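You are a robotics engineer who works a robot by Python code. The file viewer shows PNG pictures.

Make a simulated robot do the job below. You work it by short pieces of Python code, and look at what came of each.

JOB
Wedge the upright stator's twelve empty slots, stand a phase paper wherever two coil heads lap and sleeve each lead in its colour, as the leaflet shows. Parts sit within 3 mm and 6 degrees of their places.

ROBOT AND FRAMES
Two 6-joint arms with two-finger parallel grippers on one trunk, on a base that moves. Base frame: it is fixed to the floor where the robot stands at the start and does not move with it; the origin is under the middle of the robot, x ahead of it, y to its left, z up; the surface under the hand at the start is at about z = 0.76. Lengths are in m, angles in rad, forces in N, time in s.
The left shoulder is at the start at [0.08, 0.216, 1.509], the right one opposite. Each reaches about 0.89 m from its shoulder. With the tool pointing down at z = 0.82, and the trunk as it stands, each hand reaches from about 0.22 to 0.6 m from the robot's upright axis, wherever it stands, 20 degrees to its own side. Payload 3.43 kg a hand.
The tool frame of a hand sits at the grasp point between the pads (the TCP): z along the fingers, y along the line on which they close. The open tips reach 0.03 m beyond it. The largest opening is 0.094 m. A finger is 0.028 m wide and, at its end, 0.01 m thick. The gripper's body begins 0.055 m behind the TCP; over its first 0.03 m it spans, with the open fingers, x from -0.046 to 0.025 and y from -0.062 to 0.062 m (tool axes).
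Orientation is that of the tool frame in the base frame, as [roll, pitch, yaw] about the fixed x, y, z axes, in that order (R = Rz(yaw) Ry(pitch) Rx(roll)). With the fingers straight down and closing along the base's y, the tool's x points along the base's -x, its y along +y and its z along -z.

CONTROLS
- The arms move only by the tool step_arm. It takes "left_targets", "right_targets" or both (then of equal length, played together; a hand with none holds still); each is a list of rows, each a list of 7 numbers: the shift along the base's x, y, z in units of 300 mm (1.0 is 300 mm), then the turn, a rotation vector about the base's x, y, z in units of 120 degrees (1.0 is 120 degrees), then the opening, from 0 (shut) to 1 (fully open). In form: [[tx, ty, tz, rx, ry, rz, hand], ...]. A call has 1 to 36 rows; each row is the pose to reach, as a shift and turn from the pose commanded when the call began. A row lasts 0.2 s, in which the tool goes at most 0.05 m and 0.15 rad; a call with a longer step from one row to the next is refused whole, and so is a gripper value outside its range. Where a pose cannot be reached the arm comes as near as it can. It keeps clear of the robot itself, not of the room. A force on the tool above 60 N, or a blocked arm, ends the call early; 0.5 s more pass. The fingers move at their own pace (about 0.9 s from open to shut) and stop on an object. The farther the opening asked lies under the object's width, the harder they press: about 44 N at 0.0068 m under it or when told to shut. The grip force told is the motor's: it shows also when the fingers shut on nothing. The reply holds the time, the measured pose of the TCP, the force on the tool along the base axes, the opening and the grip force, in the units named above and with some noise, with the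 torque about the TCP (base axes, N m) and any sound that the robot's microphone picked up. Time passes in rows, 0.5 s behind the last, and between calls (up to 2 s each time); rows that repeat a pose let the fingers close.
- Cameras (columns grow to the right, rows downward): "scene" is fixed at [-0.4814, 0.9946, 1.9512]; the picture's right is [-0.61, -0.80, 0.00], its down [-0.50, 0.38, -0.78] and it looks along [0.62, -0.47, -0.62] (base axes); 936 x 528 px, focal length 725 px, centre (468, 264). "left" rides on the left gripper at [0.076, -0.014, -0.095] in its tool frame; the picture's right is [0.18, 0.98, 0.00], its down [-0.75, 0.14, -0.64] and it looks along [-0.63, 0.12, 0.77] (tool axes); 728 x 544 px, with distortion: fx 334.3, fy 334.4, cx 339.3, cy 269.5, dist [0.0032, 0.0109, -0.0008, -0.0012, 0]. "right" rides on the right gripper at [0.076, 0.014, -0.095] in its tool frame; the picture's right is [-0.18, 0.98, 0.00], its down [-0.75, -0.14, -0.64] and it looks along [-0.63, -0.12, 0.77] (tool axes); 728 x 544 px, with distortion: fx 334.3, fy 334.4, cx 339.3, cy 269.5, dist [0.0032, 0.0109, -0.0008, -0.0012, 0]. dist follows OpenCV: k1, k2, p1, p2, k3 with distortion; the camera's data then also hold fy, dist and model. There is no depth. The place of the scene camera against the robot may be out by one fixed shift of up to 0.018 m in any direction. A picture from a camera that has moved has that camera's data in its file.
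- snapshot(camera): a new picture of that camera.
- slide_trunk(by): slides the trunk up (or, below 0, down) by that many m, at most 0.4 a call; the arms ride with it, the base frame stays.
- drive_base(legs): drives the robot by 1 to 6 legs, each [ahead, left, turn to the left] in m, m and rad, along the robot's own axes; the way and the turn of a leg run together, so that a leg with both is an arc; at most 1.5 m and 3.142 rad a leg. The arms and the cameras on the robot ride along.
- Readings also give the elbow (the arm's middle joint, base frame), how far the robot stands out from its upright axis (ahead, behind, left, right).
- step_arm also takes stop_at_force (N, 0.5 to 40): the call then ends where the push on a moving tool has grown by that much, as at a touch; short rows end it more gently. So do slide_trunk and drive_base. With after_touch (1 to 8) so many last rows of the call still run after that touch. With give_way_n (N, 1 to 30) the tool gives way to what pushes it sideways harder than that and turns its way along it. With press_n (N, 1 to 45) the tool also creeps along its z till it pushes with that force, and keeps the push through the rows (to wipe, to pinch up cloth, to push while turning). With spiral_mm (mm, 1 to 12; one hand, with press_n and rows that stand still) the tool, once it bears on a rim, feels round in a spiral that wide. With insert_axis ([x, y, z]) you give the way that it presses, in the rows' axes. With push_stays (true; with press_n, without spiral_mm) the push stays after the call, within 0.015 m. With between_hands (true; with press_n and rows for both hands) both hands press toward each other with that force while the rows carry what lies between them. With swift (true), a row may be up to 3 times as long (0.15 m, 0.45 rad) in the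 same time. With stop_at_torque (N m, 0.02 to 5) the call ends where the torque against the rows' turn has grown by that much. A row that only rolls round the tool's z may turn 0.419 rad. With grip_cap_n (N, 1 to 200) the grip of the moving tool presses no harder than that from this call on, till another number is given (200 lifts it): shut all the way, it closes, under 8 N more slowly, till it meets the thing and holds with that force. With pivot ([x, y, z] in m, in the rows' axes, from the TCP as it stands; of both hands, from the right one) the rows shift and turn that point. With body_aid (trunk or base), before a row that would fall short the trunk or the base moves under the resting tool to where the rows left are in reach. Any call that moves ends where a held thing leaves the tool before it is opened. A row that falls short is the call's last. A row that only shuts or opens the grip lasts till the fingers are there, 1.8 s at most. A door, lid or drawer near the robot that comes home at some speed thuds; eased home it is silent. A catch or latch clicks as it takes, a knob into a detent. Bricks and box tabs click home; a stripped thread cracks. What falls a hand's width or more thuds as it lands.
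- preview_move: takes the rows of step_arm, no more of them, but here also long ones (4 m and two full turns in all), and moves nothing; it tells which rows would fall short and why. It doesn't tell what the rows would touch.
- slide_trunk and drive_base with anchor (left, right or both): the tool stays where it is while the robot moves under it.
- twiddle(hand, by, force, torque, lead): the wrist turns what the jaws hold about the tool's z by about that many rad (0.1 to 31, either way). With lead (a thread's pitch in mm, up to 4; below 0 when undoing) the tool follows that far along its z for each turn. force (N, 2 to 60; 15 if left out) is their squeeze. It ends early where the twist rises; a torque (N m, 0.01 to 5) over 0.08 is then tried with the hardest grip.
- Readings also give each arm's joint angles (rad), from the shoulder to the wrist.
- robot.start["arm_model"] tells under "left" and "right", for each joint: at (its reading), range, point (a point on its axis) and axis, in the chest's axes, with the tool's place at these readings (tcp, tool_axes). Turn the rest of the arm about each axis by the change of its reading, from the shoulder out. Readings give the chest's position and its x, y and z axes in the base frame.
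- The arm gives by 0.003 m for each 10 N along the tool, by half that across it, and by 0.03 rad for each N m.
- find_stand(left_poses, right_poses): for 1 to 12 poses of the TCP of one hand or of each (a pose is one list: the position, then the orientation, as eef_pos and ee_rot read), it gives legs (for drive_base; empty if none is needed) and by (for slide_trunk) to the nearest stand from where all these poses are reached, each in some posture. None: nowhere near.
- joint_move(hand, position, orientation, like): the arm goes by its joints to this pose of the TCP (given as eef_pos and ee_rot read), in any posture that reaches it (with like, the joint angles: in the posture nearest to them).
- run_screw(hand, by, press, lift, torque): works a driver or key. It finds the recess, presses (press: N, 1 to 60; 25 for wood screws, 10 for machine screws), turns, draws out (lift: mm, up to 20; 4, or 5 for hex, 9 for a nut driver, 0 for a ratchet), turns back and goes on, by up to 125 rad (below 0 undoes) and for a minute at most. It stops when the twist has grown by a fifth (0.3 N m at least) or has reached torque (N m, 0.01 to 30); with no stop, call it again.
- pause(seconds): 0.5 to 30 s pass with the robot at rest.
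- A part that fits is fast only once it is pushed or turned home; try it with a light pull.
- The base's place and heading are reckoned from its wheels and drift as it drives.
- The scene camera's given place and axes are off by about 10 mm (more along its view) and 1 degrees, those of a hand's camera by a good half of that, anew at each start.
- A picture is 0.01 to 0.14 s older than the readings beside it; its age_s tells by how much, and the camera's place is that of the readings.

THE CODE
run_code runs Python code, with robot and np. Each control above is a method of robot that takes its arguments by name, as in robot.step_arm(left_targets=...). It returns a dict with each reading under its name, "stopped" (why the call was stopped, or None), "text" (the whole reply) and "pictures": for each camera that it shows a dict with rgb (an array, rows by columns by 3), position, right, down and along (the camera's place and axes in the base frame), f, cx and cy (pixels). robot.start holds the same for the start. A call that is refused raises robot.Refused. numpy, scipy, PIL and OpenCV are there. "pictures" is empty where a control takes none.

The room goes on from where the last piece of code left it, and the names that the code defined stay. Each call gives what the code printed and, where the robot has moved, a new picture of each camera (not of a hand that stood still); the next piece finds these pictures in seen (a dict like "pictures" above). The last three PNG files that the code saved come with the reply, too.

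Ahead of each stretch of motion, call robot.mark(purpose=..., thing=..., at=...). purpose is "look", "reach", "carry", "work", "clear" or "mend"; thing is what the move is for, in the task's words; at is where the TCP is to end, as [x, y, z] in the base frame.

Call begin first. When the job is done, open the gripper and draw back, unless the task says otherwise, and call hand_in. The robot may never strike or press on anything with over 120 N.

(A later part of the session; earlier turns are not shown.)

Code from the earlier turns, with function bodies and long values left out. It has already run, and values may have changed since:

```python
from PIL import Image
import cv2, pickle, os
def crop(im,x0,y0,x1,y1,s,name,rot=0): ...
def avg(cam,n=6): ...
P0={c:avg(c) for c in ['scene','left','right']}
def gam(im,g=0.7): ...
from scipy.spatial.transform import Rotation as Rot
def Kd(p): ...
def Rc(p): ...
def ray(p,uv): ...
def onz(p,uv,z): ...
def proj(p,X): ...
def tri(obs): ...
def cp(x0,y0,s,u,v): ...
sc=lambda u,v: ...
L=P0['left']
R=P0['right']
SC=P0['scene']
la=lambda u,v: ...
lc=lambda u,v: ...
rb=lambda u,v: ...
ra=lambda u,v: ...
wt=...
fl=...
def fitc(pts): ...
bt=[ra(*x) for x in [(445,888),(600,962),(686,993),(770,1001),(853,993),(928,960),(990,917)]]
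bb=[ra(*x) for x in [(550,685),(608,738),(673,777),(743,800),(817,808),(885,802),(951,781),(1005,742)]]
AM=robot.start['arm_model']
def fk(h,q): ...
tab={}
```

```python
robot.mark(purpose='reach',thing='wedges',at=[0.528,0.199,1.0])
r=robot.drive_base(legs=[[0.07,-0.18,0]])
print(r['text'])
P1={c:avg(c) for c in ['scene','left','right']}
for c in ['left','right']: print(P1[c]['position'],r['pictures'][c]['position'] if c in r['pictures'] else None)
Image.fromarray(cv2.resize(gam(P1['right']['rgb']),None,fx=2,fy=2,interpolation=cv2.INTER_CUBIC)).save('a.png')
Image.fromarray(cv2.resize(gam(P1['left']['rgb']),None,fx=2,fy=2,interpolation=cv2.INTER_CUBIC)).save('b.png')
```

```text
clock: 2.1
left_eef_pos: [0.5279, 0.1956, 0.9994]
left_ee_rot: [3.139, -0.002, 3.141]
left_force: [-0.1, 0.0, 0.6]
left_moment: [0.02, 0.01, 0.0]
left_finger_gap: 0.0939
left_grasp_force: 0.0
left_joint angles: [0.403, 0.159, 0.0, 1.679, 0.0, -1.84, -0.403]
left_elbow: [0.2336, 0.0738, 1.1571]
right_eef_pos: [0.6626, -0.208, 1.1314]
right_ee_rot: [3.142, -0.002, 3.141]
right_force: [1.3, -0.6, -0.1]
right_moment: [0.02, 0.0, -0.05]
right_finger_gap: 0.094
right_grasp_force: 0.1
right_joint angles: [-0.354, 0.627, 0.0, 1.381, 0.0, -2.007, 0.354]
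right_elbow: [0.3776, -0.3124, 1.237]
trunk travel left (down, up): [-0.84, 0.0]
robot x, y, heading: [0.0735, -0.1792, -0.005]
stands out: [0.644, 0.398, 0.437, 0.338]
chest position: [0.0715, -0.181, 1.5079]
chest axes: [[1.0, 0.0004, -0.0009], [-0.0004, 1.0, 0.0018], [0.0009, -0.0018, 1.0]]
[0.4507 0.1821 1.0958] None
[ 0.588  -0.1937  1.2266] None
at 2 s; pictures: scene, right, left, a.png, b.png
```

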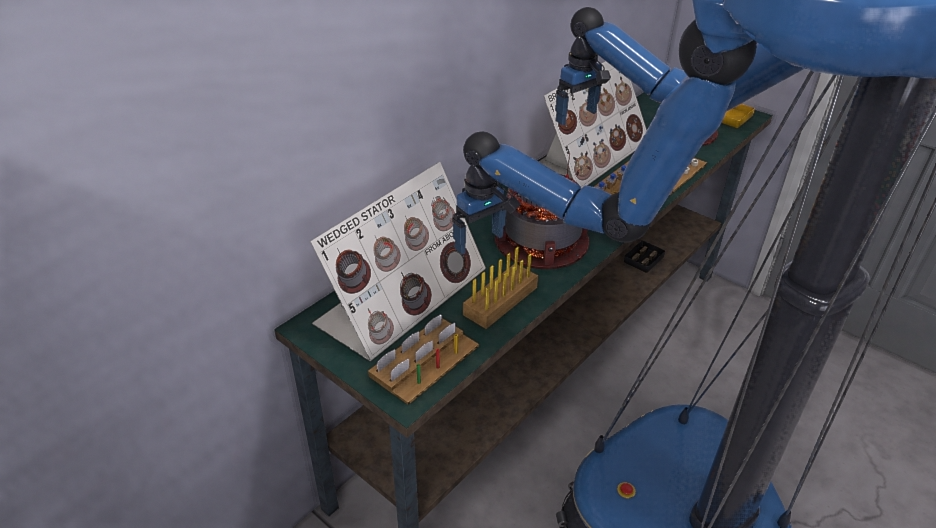

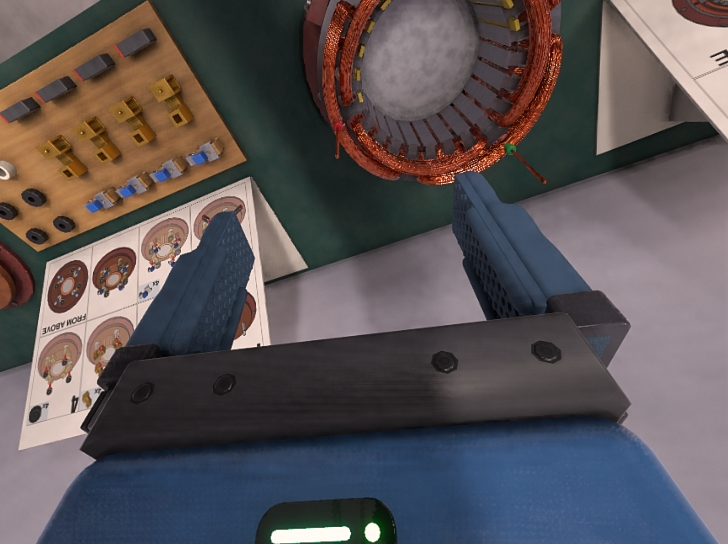

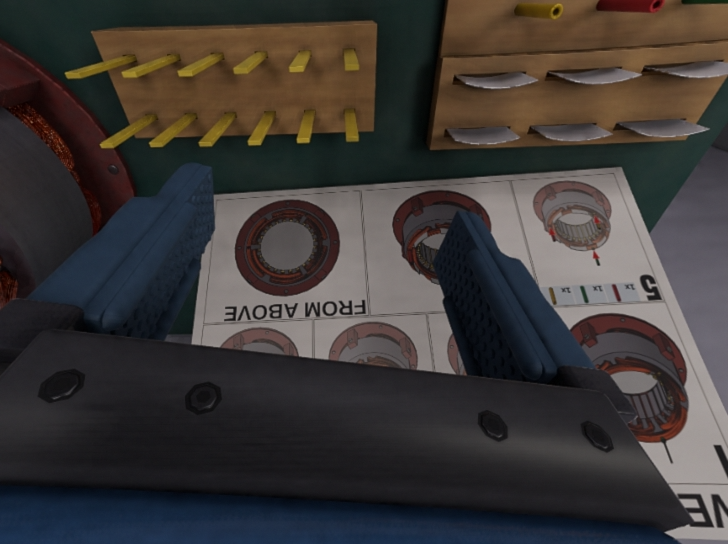

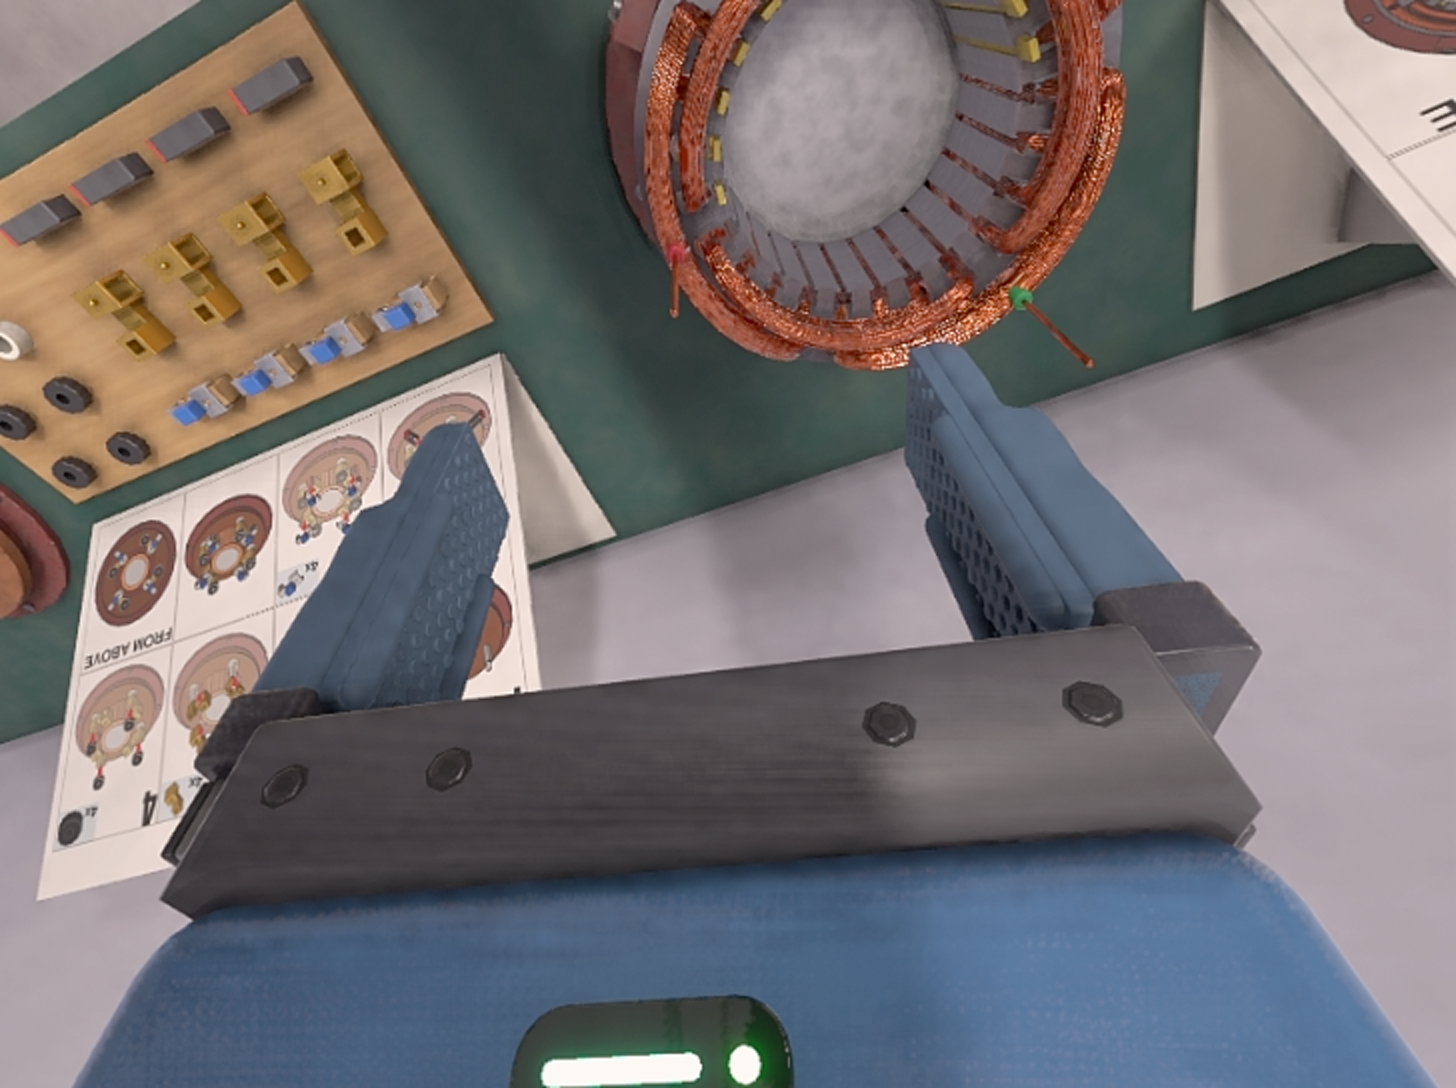

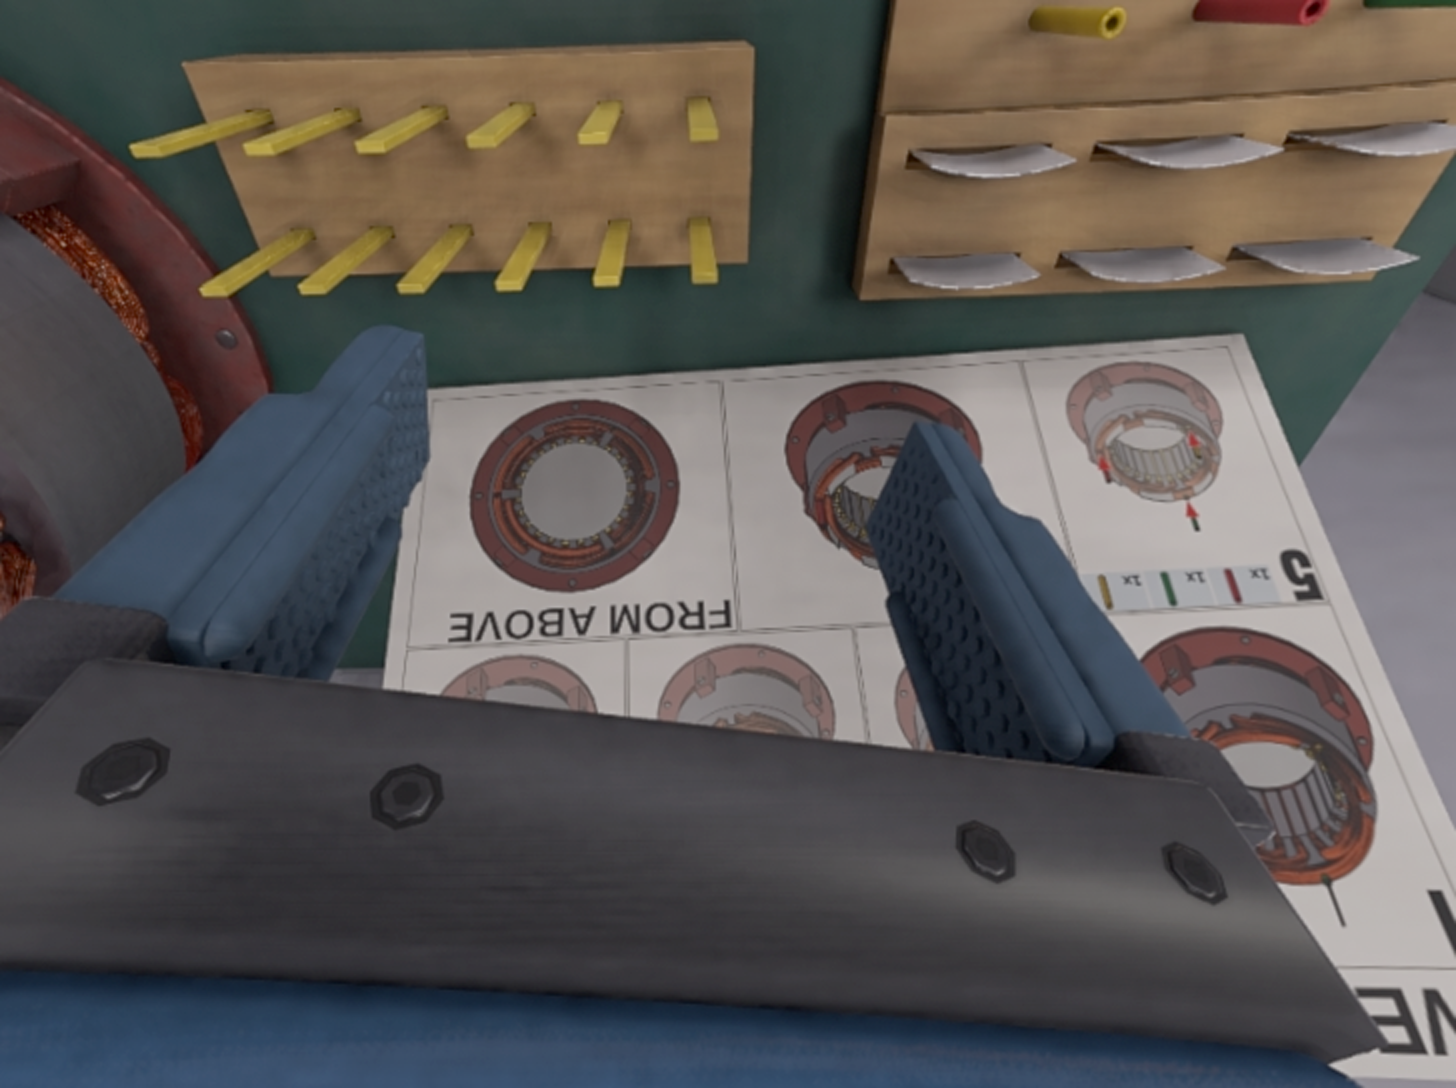

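```python
R1=P1['right'];L1=P1['left']
for p in (R,R1,L,L1): print(p['position'],p['right'],p['down'],p['along'])
crop(gam(R1['rgb']),310,0,570,195,6,'a.png')
crop(gam(L1['rgb']),55,10,385,160,4,'b.png')
crop(gam(L1['rgb']),225,190,350,305,10,'c.png',2)
```

```text
[ 0.5174 -0.0117  1.2266] [0.185  0.9828 0.0007] [ 0.7537 -0.1423  0.6416] [ 0.6306 -0.1181 -0.767 ]
[ 0.588  -0.1937  1.2266] [0.1847 0.9828 0.0017] [ 0.7546 -0.1429  0.6405] [ 0.6297 -0.117  -0.7679]
[0.3811 0.3622 1.0961] [-0.1839  0.9829 -0.0001] [0.7531 0.141  0.6427] [ 0.6317  0.1181 -0.7662]
[0.4507 0.1821 1.0958] [-0.1843  0.9828  0.0034] [0.7554 0.1394 0.6402] [ 0.6288  0.1205 -0.7682]
at 2 s; pictures: a.png, b.png, c.png
```

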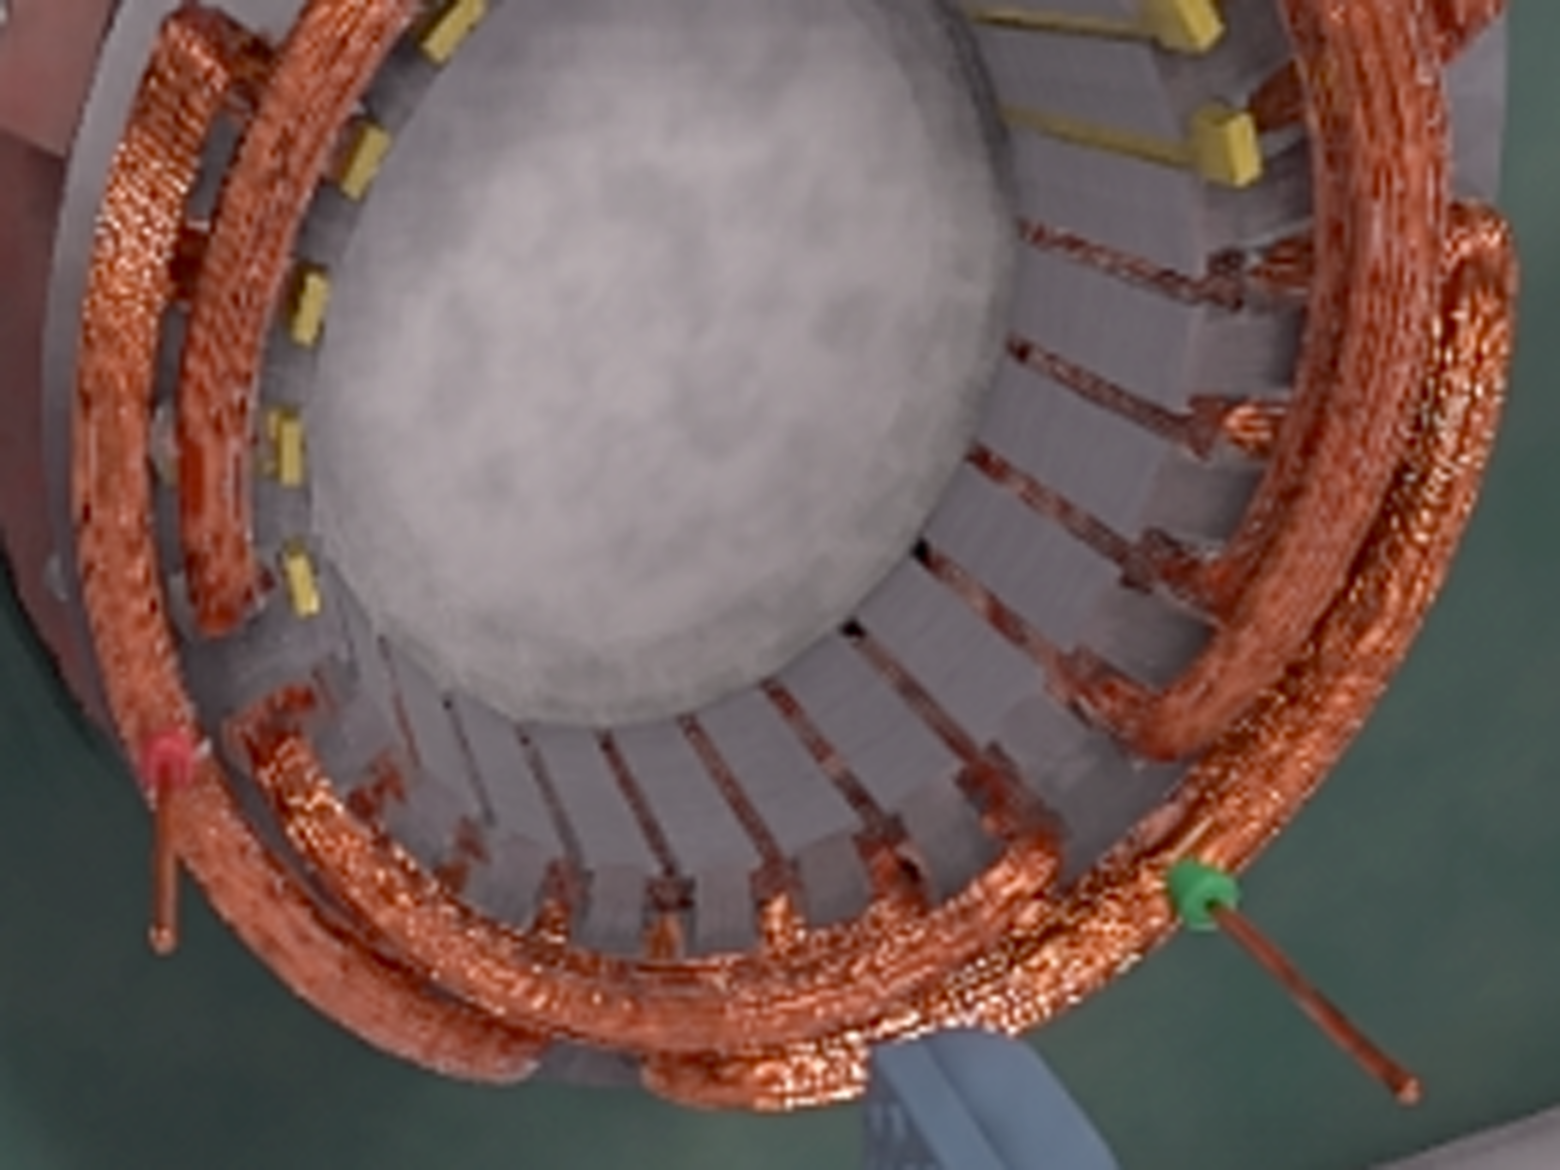

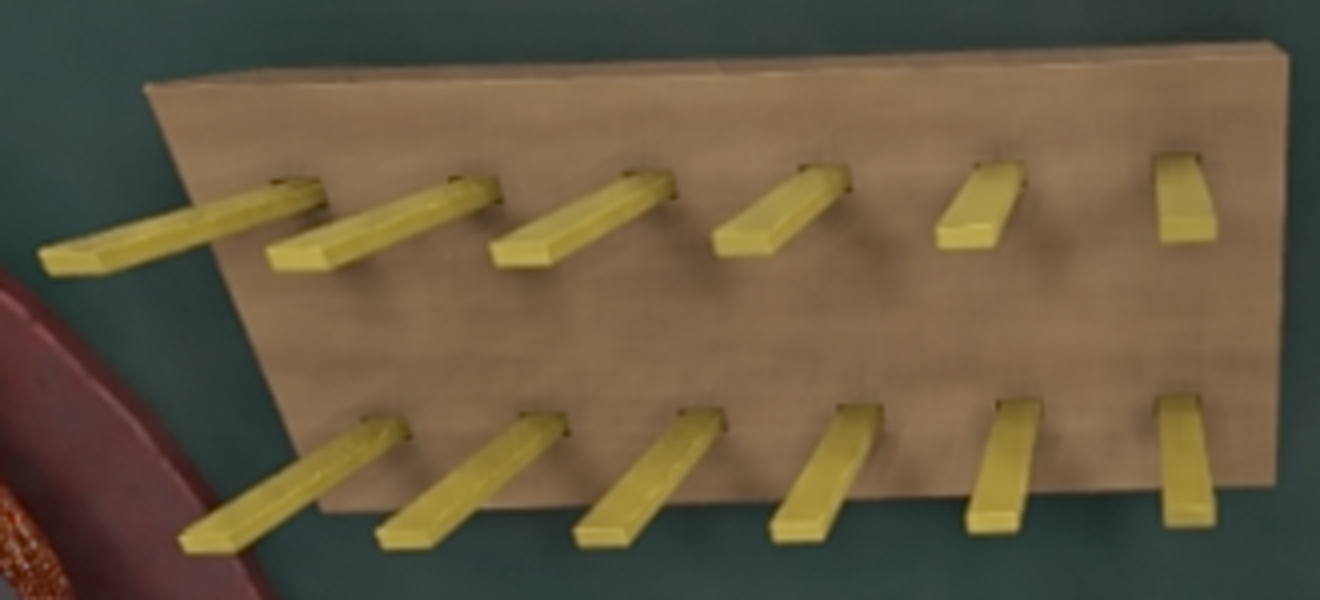

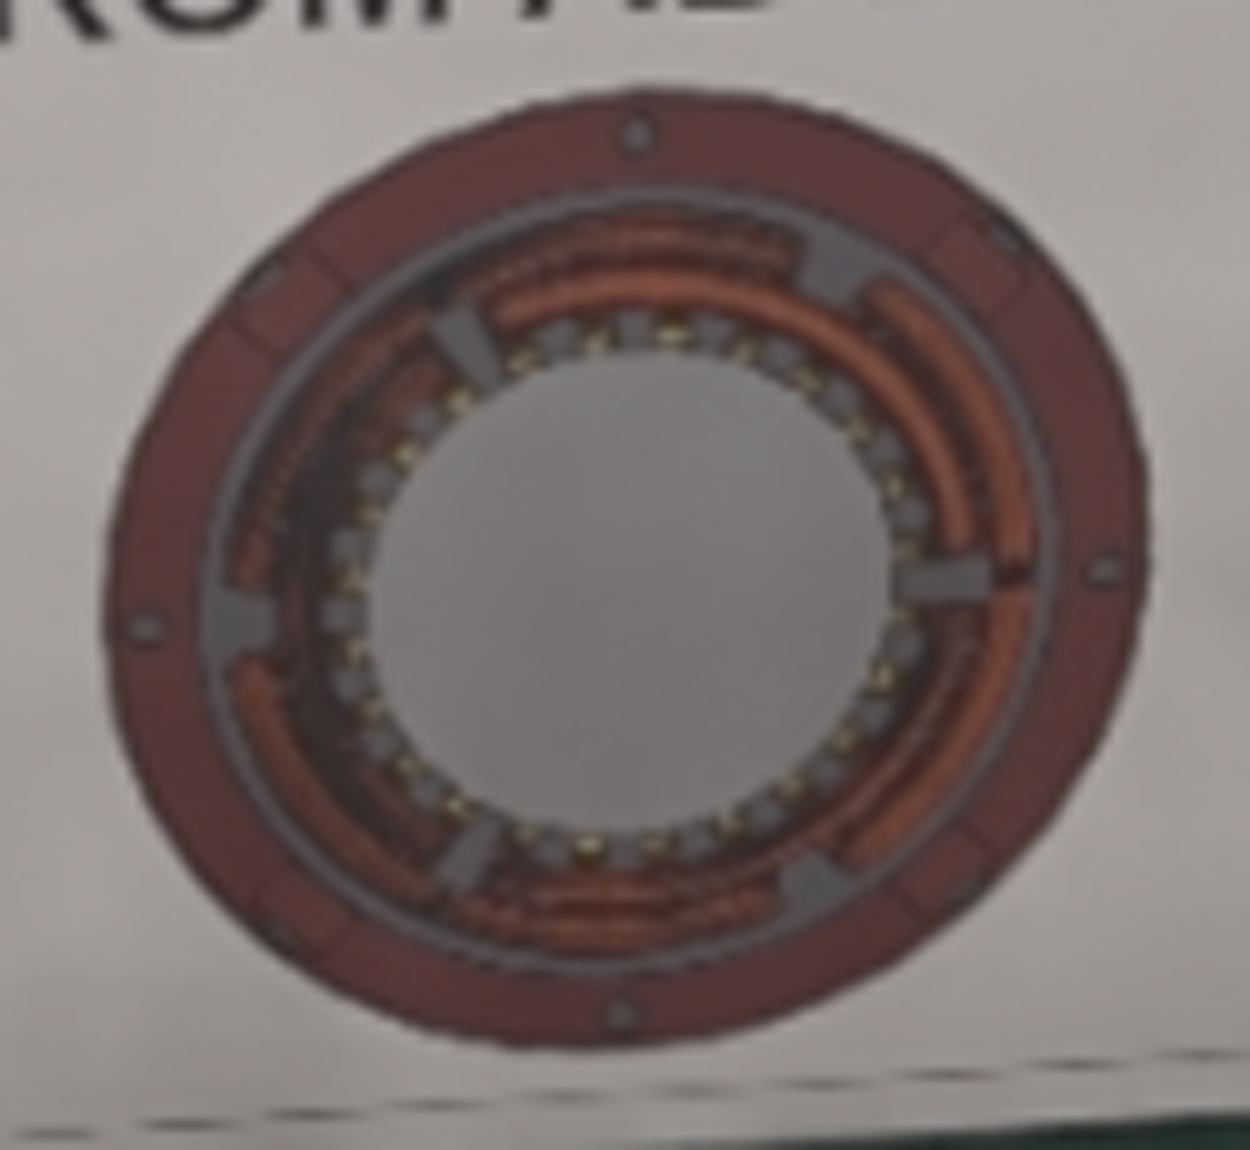

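```python
r1=lambda u,v:cp(310,0,6,u,v); l1=lambda u,v:cp(55,10,4,u,v)
T={}
for n,o in dict(
 gtip=[(R,ra(1130,1303)),(R1,r1(1408,1092))],rtip=[(R,ra(95,1208)),(R1,r1(162,940))],
 gcol=[(R,ra(1131,1066)),(R1,r1(1212,902))],rcol=[(R,ra(236,975)),(R1,r1(168,765))],
 w84=[(R,ra(374,820)),(R1,r1(303,585))],w99=[(R,ra(334,733)),(R1,r1(291,451))],w114=[(R,ra(318,638)),(R1,r1(311,308))],w129=[(R,ra(330,543)),(R1,r1(364,162))],
 b0=[(R,ra(885,802)),(R1,r1(685,716))],b1=[(R,ra(817,808)),(R1,r1(603,731))],b2=[(R,ra(951,781)),(R1,r1(768,681))],b3=[(R,ra(743,800)),(R1,r1(524,727))],
 t0=[(R,ra(853,993)),(R1,r1(768,858))],t1=[(R,ra(770,1001)),(R1,r1(664,872))],
 W0=[(L,lc(266,387)),(L1,l1(1189,228))],W1=[(L,lc(438,688)),(L1,l1(1191,516))],W2=[(L,lc(208,692)),(L1,l1(994,522))],
 blk=[(L,lc(640,142)),(L1,l1(1288,57))],blk2=[(L,lc(815,600)),(L1,l1(1275,485))],blk0=[(L,lc(750,96)),(L1,l1(1273,42))],
 ysl=[(L,la(310,298)),(L1,(556,10.7))],trayc=[(L,la(188,737)),(L1,(430,149.5))],trayd=[(L,la(111,421)),(L1,(442,57.5))],traye=[(L,la(1120,708)),(L1,(685.5,139.5))],
 ).items():
    X,e=tri(o);T[n]=X;print(n,X,*e)
for z in (T['W0'][2],):
    for u in [(1189,228),(965,238),(742,243),(522,253),(301,258),(73,262),(1191,516),(994,522),(798,532),(602,537),(406,539),(209,543)]:
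        print(onz(L1,l1(*u),z))
    print(np.linalg.norm(onz(L1,l1(1162,228),z)-onz(L1,l1(1216,228),z)),np.linalg.norm(onz(L1,l1(1189,216),z)-onz(L1,l1(1189,241),z)))
```

```text
gtip [ 0.7342 -0.0535  0.9748] [0.2509 0.5443] [-0.3211 -0.6753]
rtip [ 0.684  -0.2134  0.9733] [-0.0329 -0.0415] [0.0319 0.0578]
gcol [ 0.7333 -0.0531  0.9072] [0.3721 0.746 ] [-0.402  -0.9249]
rcol [ 0.6824 -0.2126  0.9065] [0.2345 0.2965] [-0.2183 -0.4018]
w84 [ 0.6685 -0.188   0.8794] [-0.202 -0.261] [0.1828 0.3564]
w99 [ 0.6499 -0.187   0.8808] [-0.3275 -0.4059] [0.2892 0.5715]
w114 [ 0.6324 -0.1815  0.8814] [-0.2666 -0.3249] [0.2286 0.4713]
w129 [ 0.617  -0.1719  0.8816] [-0.2543 -0.3106] [0.2111 0.4636]
b0 [ 0.728  -0.1125  0.7866] [0.2416 0.4124] [-0.2277 -0.5089]
b1 [ 0.7278 -0.1293  0.785 ] [0.4288 0.7196] [-0.4023 -0.8885]
b2 [ 0.7246 -0.0956  0.7875] [0.0395 0.0683] [-0.0373 -0.0844]
b3 [ 0.723  -0.1458  0.7856] [0.7246 1.1944] [-0.6729 -1.4808]
t0 [ 0.7305 -0.1129  0.8659] [-0.1316 -0.2265] [0.1311 0.2825]
t1 [ 0.7299 -0.131   0.8649] [-0.1041 -0.1737] [0.1029 0.2172]
W0 [0.4825 0.1963 0.8731] [0.0306 0.0509] [-0.0085 -0.0607]
W1 [0.5223 0.2051 0.8733] [-0.1575 -0.3479] [0.0614 0.3998]
W2 [0.529  0.1736 0.8737] [-0.1543 -0.2918] [0.069  0.3342]
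blk [0.4642 0.2126 0.8031] [0.0048 0.0097] [-0.0011 -0.0114]
blk2 [0.5346 0.2281 0.8049] [-0.0397 -0.1092] [0.0158 0.1223]
blk0 [0.4641 0.213  0.765 ] [0.0539 0.1188] [-0.0135 -0.1377]
ysl [0.4365 0.3208 0.8256] [0.0311 0.1201] [ 0.0215 -0.148 ]
trayc [0.5479 0.2883 0.7824] [-0.0846 -0.3257] [0.0318 0.359 ]
trayd [0.4769 0.2722 0.7803] [-0.1897 -0.568 ] [0.0175 0.6556]
traye [0.4986 0.5169 0.78  ] [-0.0023 -0.0295] [-0.0022  0.033 ]
[0.4826 0.1963 0.8731]
[0.4898 0.1648 0.8731]
[0.4964 0.1333 0.8731]
[0.5037 0.1022 0.8731]
[0.5106 0.071  0.8731]
[0.5176 0.0392 0.8731]
[0.5221 0.205  0.8731]
[0.529  0.1735 0.8731]
[0.5365 0.1421 0.8731]
[0.5433 0.1105 0.8731]
[0.5497 0.0791 0.8731]
[0.5565 0.0475 0.8731]
0.0077613854126578705 0.003080467425749378
at 2 s; pictures: none, as the robot has not moved
```

```python
def rpy(e): return Rot.from_euler('xyz',e).as_matrix()
# nominal camera in tool frame from readings
st=robot.start
NOM={}
for h in ('left','right'):
    Rt=rpy(st[h+'_ee_rot']);p=st['pictures'][h]
    print(h,Rt.T@(p['position']-np.array(st[h+'_eef_pos'])),'\n',Rt.T@Rc(p))
    Rt1=rpy(r[h+'_ee_rot']);p=seen[h]
    print(h,Rt1.T@(p['position']-np.array(r[h+'_eef_pos'])),'\n',Rt1.T@Rc(p), p['position'],P1[h]['position'])
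def draw(p,pts,box,s,name,g=0.7,lines=(),rot=0):
    x0,y0,x1,y1=box
    c=cv2.resize(gam(p['rgb'],g)[y0:y1,x0:x1],None,fx=s,fy=s,interpolation=cv2.INTER_CUBIC)
    f=lambda uv:tuple((((np.array(uv)-[x0,y0]+.5)*s-.5)*16).round().astype(int))
    for uv in pts: cv2.circle(c,f(uv),40,(0,255,255),-1,cv2.LINE_AA,4)
    for ln in lines:
        for a,b in zip(ln[:-1],ln[1:]): cv2.line(c,f(a),f(b),(0,255,255),1,cv2.LINE_AA,4)
    if rot: c=np.rot90(c,rot).copy()
    Image.fromarray(c).save(name)
Rt=rpy(st['left_ee_rot']);t=np.array(st['left_eef_pos'])
ln=[]
for sy in(-1,1):
    ln.append(proj(L,[t+Rt@np.array([x,sy*.047,z]) for x,z in[(.014,-.05),(.014,.03),(-.014,.03),(-.014,-.05)]]))
L1b=dict(L);L1b['rgb']=np.maximum(L['rgb'],L['rgb'])
draw(L1b,[],(20,140,620,400),2.5,'a.png',0.55,ln)
crop(gam(P1['scene']['rgb']),440,120,540,260,8,'b.png')
crop(gam(P1['scene']['rgb']),540,0,640,140,8,'c.png')
```

```text
left [ 0.0765 -0.0155 -0.0959] 
 [[ 0.1845 -0.753  -0.6316]
 [ 0.9828  0.1418  0.118 ]
 [ 0.0007 -0.6426  0.7662]]
left [ 0.0774 -0.0133 -0.0963] 
 [[ 0.1849 -0.7541 -0.6302]
 [ 0.9828  0.1415  0.1189]
 [-0.0005 -0.6414  0.7672]] [0.4507 0.1821 1.0958] [0.4507 0.1821 1.0958]
right [ 0.0734  0.0153 -0.0934] 
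 [[-0.1844 -0.7538 -0.6307]
 [ 0.9829 -0.1429 -0.1165]
 [-0.0023 -0.6414  0.7672]]
right [ 0.0748  0.0142 -0.0951] 
 [[-0.1841 -0.7534 -0.6313]
 [ 0.9829 -0.1427 -0.1163]
 [-0.0025 -0.6419  0.7667]] [ 0.588  -0.1937  1.2266] [ 0.588  -0.1937  1.2266]
at 2 s; pictures: a.png, b.png, c.png
```

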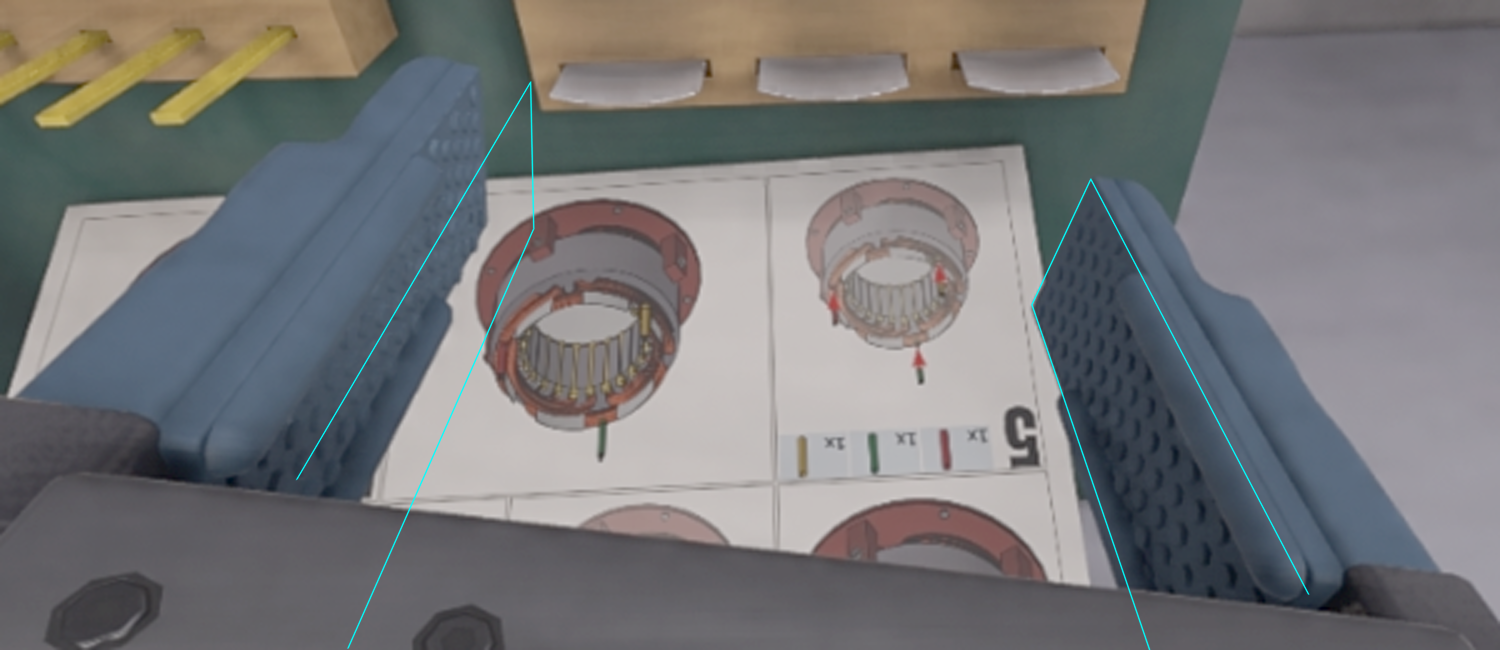

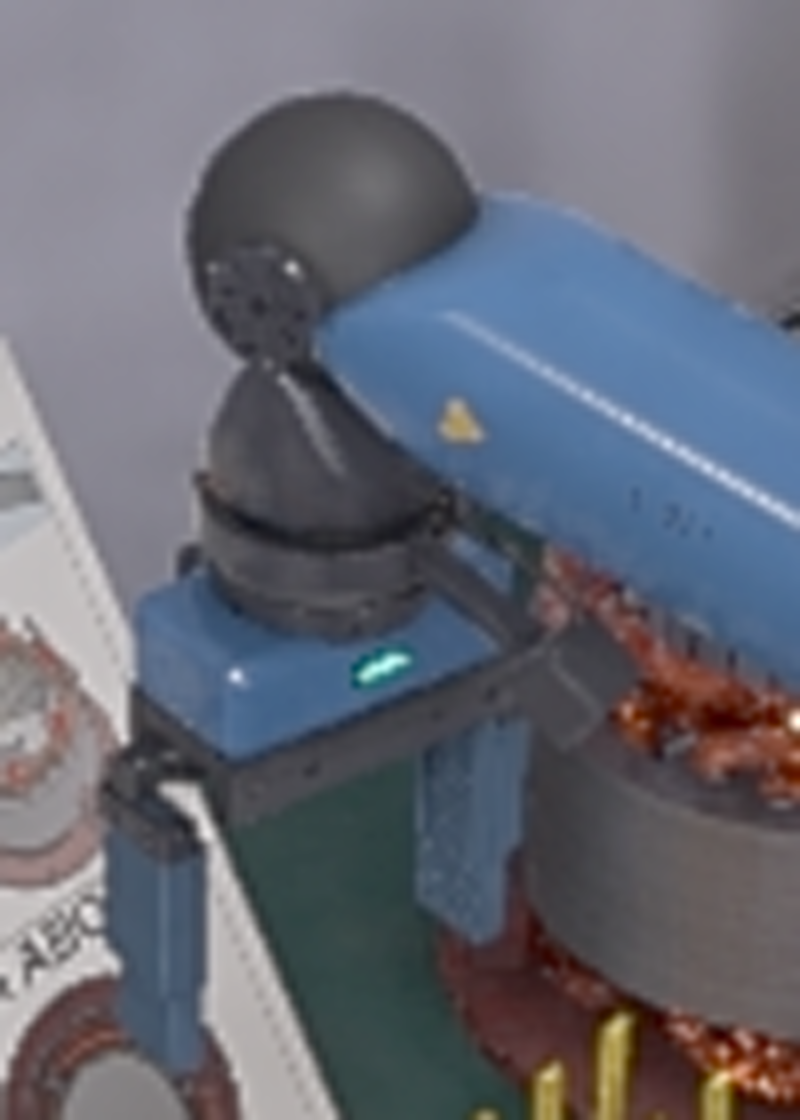

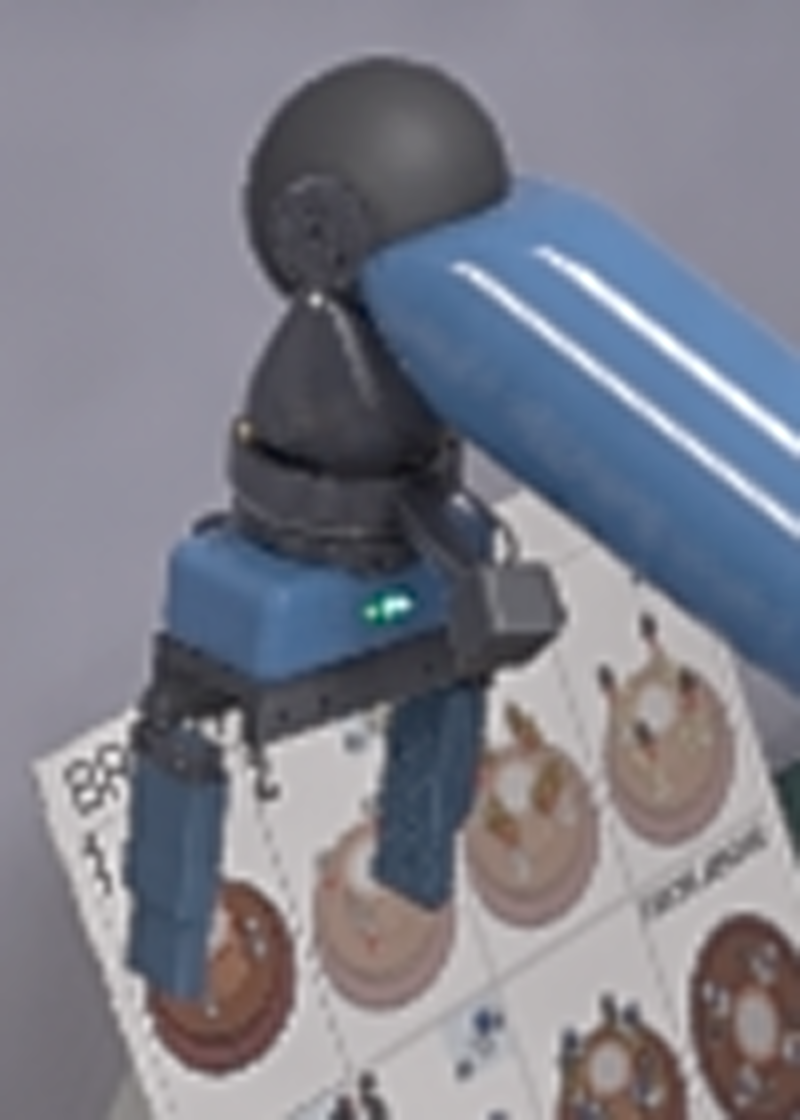

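```python
from scipy.optimize import minimize
CAMN={'left':(np.array([.076,-.014,-.095]),np.array([[.1847,-.7535,-.6309],[.9828,.1417,.1185],[0,-.642,.7667]])),
      'right':(np.array([.076,.014,-.095]),np.array([[-.1847,-.7535,-.6309],[.9828,-.1417,-.1185],[0,-.642,.7667]]))}
chest=np.array([.071,-.180,1.5077])
C0=np.array([.660,-.117])
def tool_q(h,q): 
    p,Rm=fk(h,q);return p+chest,Rm
gp=np.array([[x,y,z] for x in(-.014,.014) for y in(-.012,.012) for z in(.03,0)]+[[x,y,z] for x in(-.046,.025) for y in(-.065,.065) for z in(-.055,-.1)]+[[x,y,z] for x in(.06,.1) for y in(-.01,.04) for z in(-.075,-.12)])
reg=np.array([[C0[0]+.07*np.cos(a),C0[1]+.07*np.sin(a),z] for a in np.radians([-69,-39,6,51,96]) for z in(.87,.99)])
def score(x,verbose=False):
    q=[x[0],x[1],0,x[2],x[3],x[4],x[5]]
    t,Rm=tool_q('right',q);c=t+Rm@CAMN['right'][0];Rcam=Rm@CAMN['right'][1]
    Xc=(reg-c)@Rcam
    if Xc[:,2].min()<.03: return 100-Xc[:,2].min()
    uv=Xc[:,:2]/Xc[:,2:]*334.3+[339,269.5]
    pen=np.maximum(0,25-uv[:,0]).sum()+np.maximum(0,uv[:,0]-703).sum()+np.maximum(0,20-uv[:,1]).sum()+np.maximum(0,uv[:,1]-290).sum()
    pen+=np.maximum(0,np.minimum(np.minimum(uv[:,0]-250,450-uv[:,0]),uv[:,1]-165)).sum()
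    G=t+gp@Rm.T
    rad=np.linalg.norm(G[:,:2]-C0,axis=1)
    pen+=1000*np.maximum(0,.165-rad).sum()+1000*np.maximum(0,.90-G[:,2]).sum()+1000*np.maximum(0,G[:,1]+.22).sum()+1000*np.maximum(0,G[:,0]-.72).sum()
    az=np.degrees(np.arctan2(c[1]-C0[1],c[0]-C0[0]));el=np.degrees(np.arctan2(c[2]-.87,np.linalg.norm(c[:2]-C0)))
    pen+=max(0,az+105)+max(0,-130-az)+max(0,36-el)+max(0,el-48)
    for v,(lo,hi) in zip(q,AM['right']['range']):
        if hi>lo: pen+=100*(max(0,lo+.2-v)+max(0,v-hi+.2))
    res=Xc[:,2].mean()/334.3*1000
    if verbose: print('t',t,'rpy',Rot.from_matrix(Rm).as_euler('xyz'),'cam',c,'az',az,'el',el,'res',res,'pen',pen,'q',np.array(q),'\n',uv.round().T)
    return res+pen*.05+0.01*np.sum((np.array(q)-np.array(r['right_joint angles']))**2)
rng=np.random.default_rng(0);sols=[]
for i in range(40):
    x0=np.array([rng.uniform(-.5,.8),rng.uniform(-.3,.6),rng.uniform(1,2.2),rng.uniform(-1.5,1.5),rng.uniform(-1.9,-.3),rng.uniform(-2,2)])
    s=minimize(score,x0,method='Nelder-Mead',options=dict(maxfev=1200));sols.append((s.fun,s.x))
sols.sort(key=lambda a:a[0])
for f,x in sols[:5]: print(f);score(x,True)
```

```text
0.7878580136535499
t [ 0.6054 -0.3023  0.9929] rpy [2.6001 0.2343 2.9541] cam [ 0.5057 -0.321   1.0615] az -127.10913974716506 el 36.815554701667594 res 0.7767140836323857 pen 0.0 q [ 0.007   0.1068  0.      1.6181  0.4975 -1.4134  0.1144] 
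 [[400. 523. 421. 536. 463. 580. 505. 640. 531. 703.]
 [140. 223. 156. 233. 141. 209.  92. 149.  20.  66.]]
0.862686261953372
t [ 0.6714 -0.3256  1.0872] rpy [-2.4152  0.6878 -1.8093] cam [ 0.5767 -0.4033  1.0866] az -106.21343902073689 el 36.00080540185361 res 0.8231212455792188 pen 0.0 q [-0.0211  0.039   0.      1.8312  0.3551 -0.9773 -1.0989] 
 [[610. 538. 570. 508. 566. 514. 611. 560. 688. 631.]
 [ 20. 189.  53. 198.  97. 220. 125. 244. 130. 262.]]
0.8840302147185468
t [ 0.6535 -0.3095  1.107 ] rpy [-1.9439  0.5316 -1.3508] cam [ 0.5788 -0.4045  1.0871] az -105.76274522545603 el 36.000780027138624 res 0.8118856978187255 pen 0.0 q [-0.0232 -0.0843  0.      1.8576  0.6435 -0.6503 -1.6751] 
 [[703. 542. 645. 511. 616. 505. 637. 532. 696. 580.]
 [ 27. 177.  46. 174.  94. 198. 141. 236. 177. 275.]]
0.8936114457515275
t [ 0.6621 -0.3467  1.1249] rpy [-2.7384  0.5828 -2.2641] cam [ 0.5541 -0.3981  1.1514] az -110.6316125866523 el 43.13269650460297 res 0.8728121680600099 pen 0.0 q [-0.0535  0.1491  0.      1.9471  0.1066 -1.4088 -0.6812] 
 [[576. 563. 554. 541. 568. 558. 623. 617. 703. 703.]
 [ 21. 156.  60. 181.  98. 208. 108. 220.  87. 213.]]
0.9519302844228481
t [ 0.5009 -0.3398  0.9984] rpy [ 2.4634 -0.4729  2.6002] cam [ 0.4501 -0.3661  1.1067] az -130.1126289971976 el 36.0013735347178 res 0.9303734846772845 pen 0.11262899719758934 q [ 0.2591  0.0041  0.      1.6664  0.8058 -1.8071  0.5946] 
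 [[485. 628. 508. 651. 530. 673. 531. 675. 510. 655.]
 [214. 194. 212. 192. 181. 150. 133.  83.  91.  20.]]
at 2 s; pictures: none, as the robot has not moved
```

```python
from scipy.spatial.transform import Slerp
from scipy.interpolate import CubicSpline, PchipInterpolator
def orth(M):
    u,s,vt=np.linalg.svd(M);return u@vt
for h in CAMN: CAMN[h]=(CAMN[h][0],orth(CAMN[h][1]))
def tool_from_pic(h,p):
    Rm=Rc(p)@CAMN[h][1].T;return np.array(p['position'])-Rm@CAMN[h][0],Rm
RD=np.diag([-1.,1,-1])
def Rz(d): return Rot.from_euler('z',d,degrees=True).as_matrix()
def ori(yaw,lean=0.): return Rz(yaw)@Rot.from_euler('y',-lean,degrees=True).as_matrix()@RD
CMD={'left':[np.array([.5275,.1962,1.0]),ori(0),1.0],'right':[np.array([.6628,-.2077,1.1318]),ori(0),1.0]}
def path(h,wps,v=0.04,w=0.125,n=None,nmin=2):
    # wps: list of (pos,R,open); smooth curve through them, eased at both ends
    P=[CMD[h][0]]+[np.array(x[0],float) for x in wps];Rs=[CMD[h][1]]+[x[1] for x in wps];O=[CMD[h][2]]+[x[2] for x in wps]
    d=[max(np.linalg.norm(P[i+1]-P[i])/v,Rot.from_matrix(Rs[i+1]@Rs[i].T).magnitude()/w,1e-3) for i in range(len(wps))]
    s=np.r_[0,np.cumsum(d)];fp=PchipInterpolator(s,np.array(P));fr=Slerp(s,Rot.from_matrix(Rs))
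    N=n or max(nmin,int(np.ceil(s[-1]))+1)
    while True:
        vel=np.minimum(1,np.minimum(np.arange(N)+.8,N-np.arange(N)-.4)/1.6);ss=np.minimum(np.cumsum(vel)/vel.sum()*s[-1],s[-1])
        pp=fp(ss);rr=fr(ss)
        dp=np.linalg.norm(np.diff(np.vstack([P[0],pp]),axis=0),axis=1).max()
        ra_=Rot.from_matrix(np.concatenate([[Rs[0]],rr.as_matrix()]));dr=(ra_[1:]*ra_[:-1].inv()).magnitude().max()
        if (dp<.049 and dr<.147): break
        N+=1
    oo=[O[min(np.searchsorted(s,x-1e-9),len(O)-1)] for x in ss]
    return [(pp[i],rr[i].as_matrix(),float(oo[i])) for i in range(N)]
def rows(h,ps):
    p0,R0,_=CMD[h]
    return [[*map(float,(p-p0)/.3),*map(float,Rot.from_matrix(Rm@R0.T).as_rotvec()/np.radians(120)),float(o)] for p,Rm,o in ps]
LOG=[]
def run(left=None,right=None,**kw):
    global last
    a={}
    if left and right:
        n=max(len(left),len(right));left=left+[left[-1]]*(n-len(left));right=right+[right[-1]]*(n-len(right))
    if left: a['left_targets']=rows('left',left)
    if right: a['right_targets']=rows('right',right)
    res=robot.step_arm(**a,**kw);last=res
    for h,ps in(('left',left),('right',right)):
        if ps:
            if res['stopped']:
                t,Rm=tool_from_pic(h,robot.snapshot(camera=h)['pictures'][h]);CMD[h]=[t,Rm,ps[-1][2]]
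            else: CMD[h]=[np.array(ps[-1][0]),ps[-1][1],ps[-1][2]]
    if res['stopped']: print('STOPPED',res['stopped'])
    return res
def brief(res,h='left'):
    print('t',res['clock'],'pos',res[h+'_eef_pos'],'F',res[h+'_force'],'M',res[h+'_moment'],'gap',res[h+'_finger_gap'],'grip',res[h+'_grasp_force'],'trunk',res['trunk travel left (down, up)'])
    for l in res['text'].split('\n'):
        if not any(l.startswith(k) for k in ('clock','left_','right_','trunk tr','robot x','stands','chest')): print('  >',l)
def prev(h,ps): print(robot.preview_move(**{h+'_targets':rows(h,ps)})['text'])
LEAN=15.
GW=np.array([-.010,0,.015])   # wedge top in tool frame
def wpose(top,yaw,lean=LEAN,g=None):
    Rm=ori(yaw,lean);return np.array(top)-Rm@(GW if g is None else g),Rm
ps=[]
for top,yaw in [([.524,.04,.92],12.6),([.524,.04,.866],12.6),([.524,.04,.96],12.6),([.56,0,1.02],10)]+[([C0[0]+.07*np.cos(np.radians(a)),C0[1]+.07*np.sin(np.radians(a)),z],a) for a in(6,-24,-69,21,51,96) for z in(1.02,.878,1.0)]+[([.489,.197,1.0],12.6),([.489,.197,.866],12.6),([.529,.205,.866],12.6)]:
    ps.append((*wpose(top,yaw),.2))
prev('left',ps)
OBS=(np.array([.601,-.310,.997]),rpy([2.6001,0.2343,2.9541]),0.)
prev('right',path('right',[OBS]))
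```

```text
left hand would fall short: row 5, 6, 7, 8, 9, 10, 11, 12, 13, 14, 15, 16, 17, 18, 19, 20, 21, 22 (row 5: the arm would meet the other arm; short by 0.026 m and 0.017 rad; another posture of the arm reaches the last pose; with body_aid the robot looks for a place from which the rows are in reach)
every row is in reach
at 2 s; pictures: scene
```

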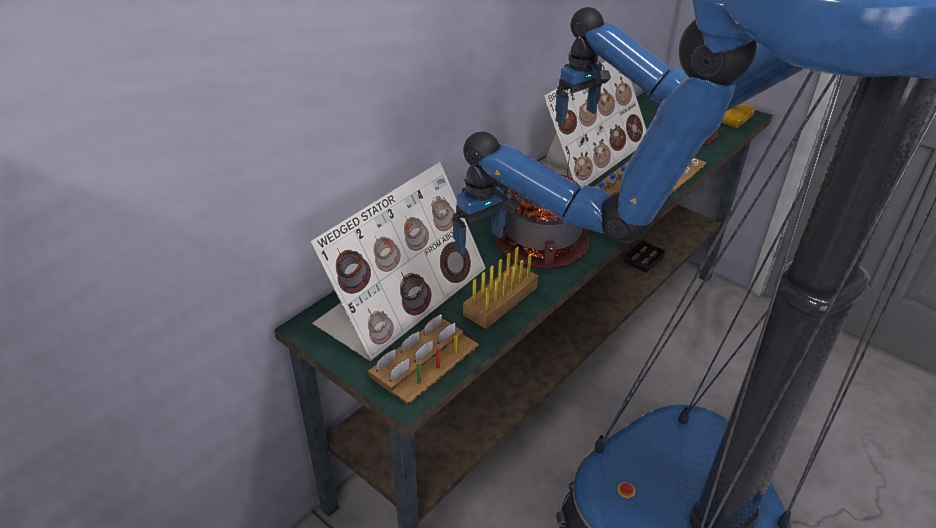

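```python
hov=wpose([.521,.075,.945],12.6)
robot.mark(purpose='reach',thing='first wedge',at=list(map(float,hov[0])))
res=run(left=path('left',[(*hov,.5)],n=8),right=path('right',[OBS],n=8));brief(res)
P2={c:avg(c) for c in ['left','right']}
for h in P2:
    t,Rm=tool_from_pic(h,P2[h]);print(h,t,CMD[h][0],res[h+'_eef_pos'],Rot.from_matrix(Rm@CMD[h][1].T).as_rotvec(),Rot.from_matrix(rpy(res[h+'_ee_rot'])@CMD[h][1].T).as_rotvec())
prev('left',ps)
crop(gam(P2['right']['rgb']),300,0,728,330,3,'a.png')
crop(gam(P2['left']['rgb']),0,0,728,400,2,'b.png')
```

```text
t 4.2 pos [0.5058, 0.0739, 0.9576] F [-0.3, -0.2, -0.5] M [-0.01, 0.0, 0.03] gap 0.0475 grip 0.0 trunk [-0.84, 0.0]
  > left joints allow a turn about the tool's z of: [3.142, -2.793]
  > right joints allow a turn about the tool's z of: [2.793, -2.967]
left [0.5045 0.0729 0.9572] [0.5078 0.072  0.9569] [0.5058, 0.0739, 0.9576] [-0.0004  0.0022  0.0003] [-0.0003 -0.0013  0.0005]
right [ 0.6017 -0.3066  0.9968] [ 0.601 -0.31   0.997] [0.6017, -0.3076, 0.9966] [ 0.0012  0.0018 -0.003 ] [ 0.0005  0.0022 -0.0041]
every row is in reach
at 4 s; pictures: scene, right, left, a.png, b.png
```

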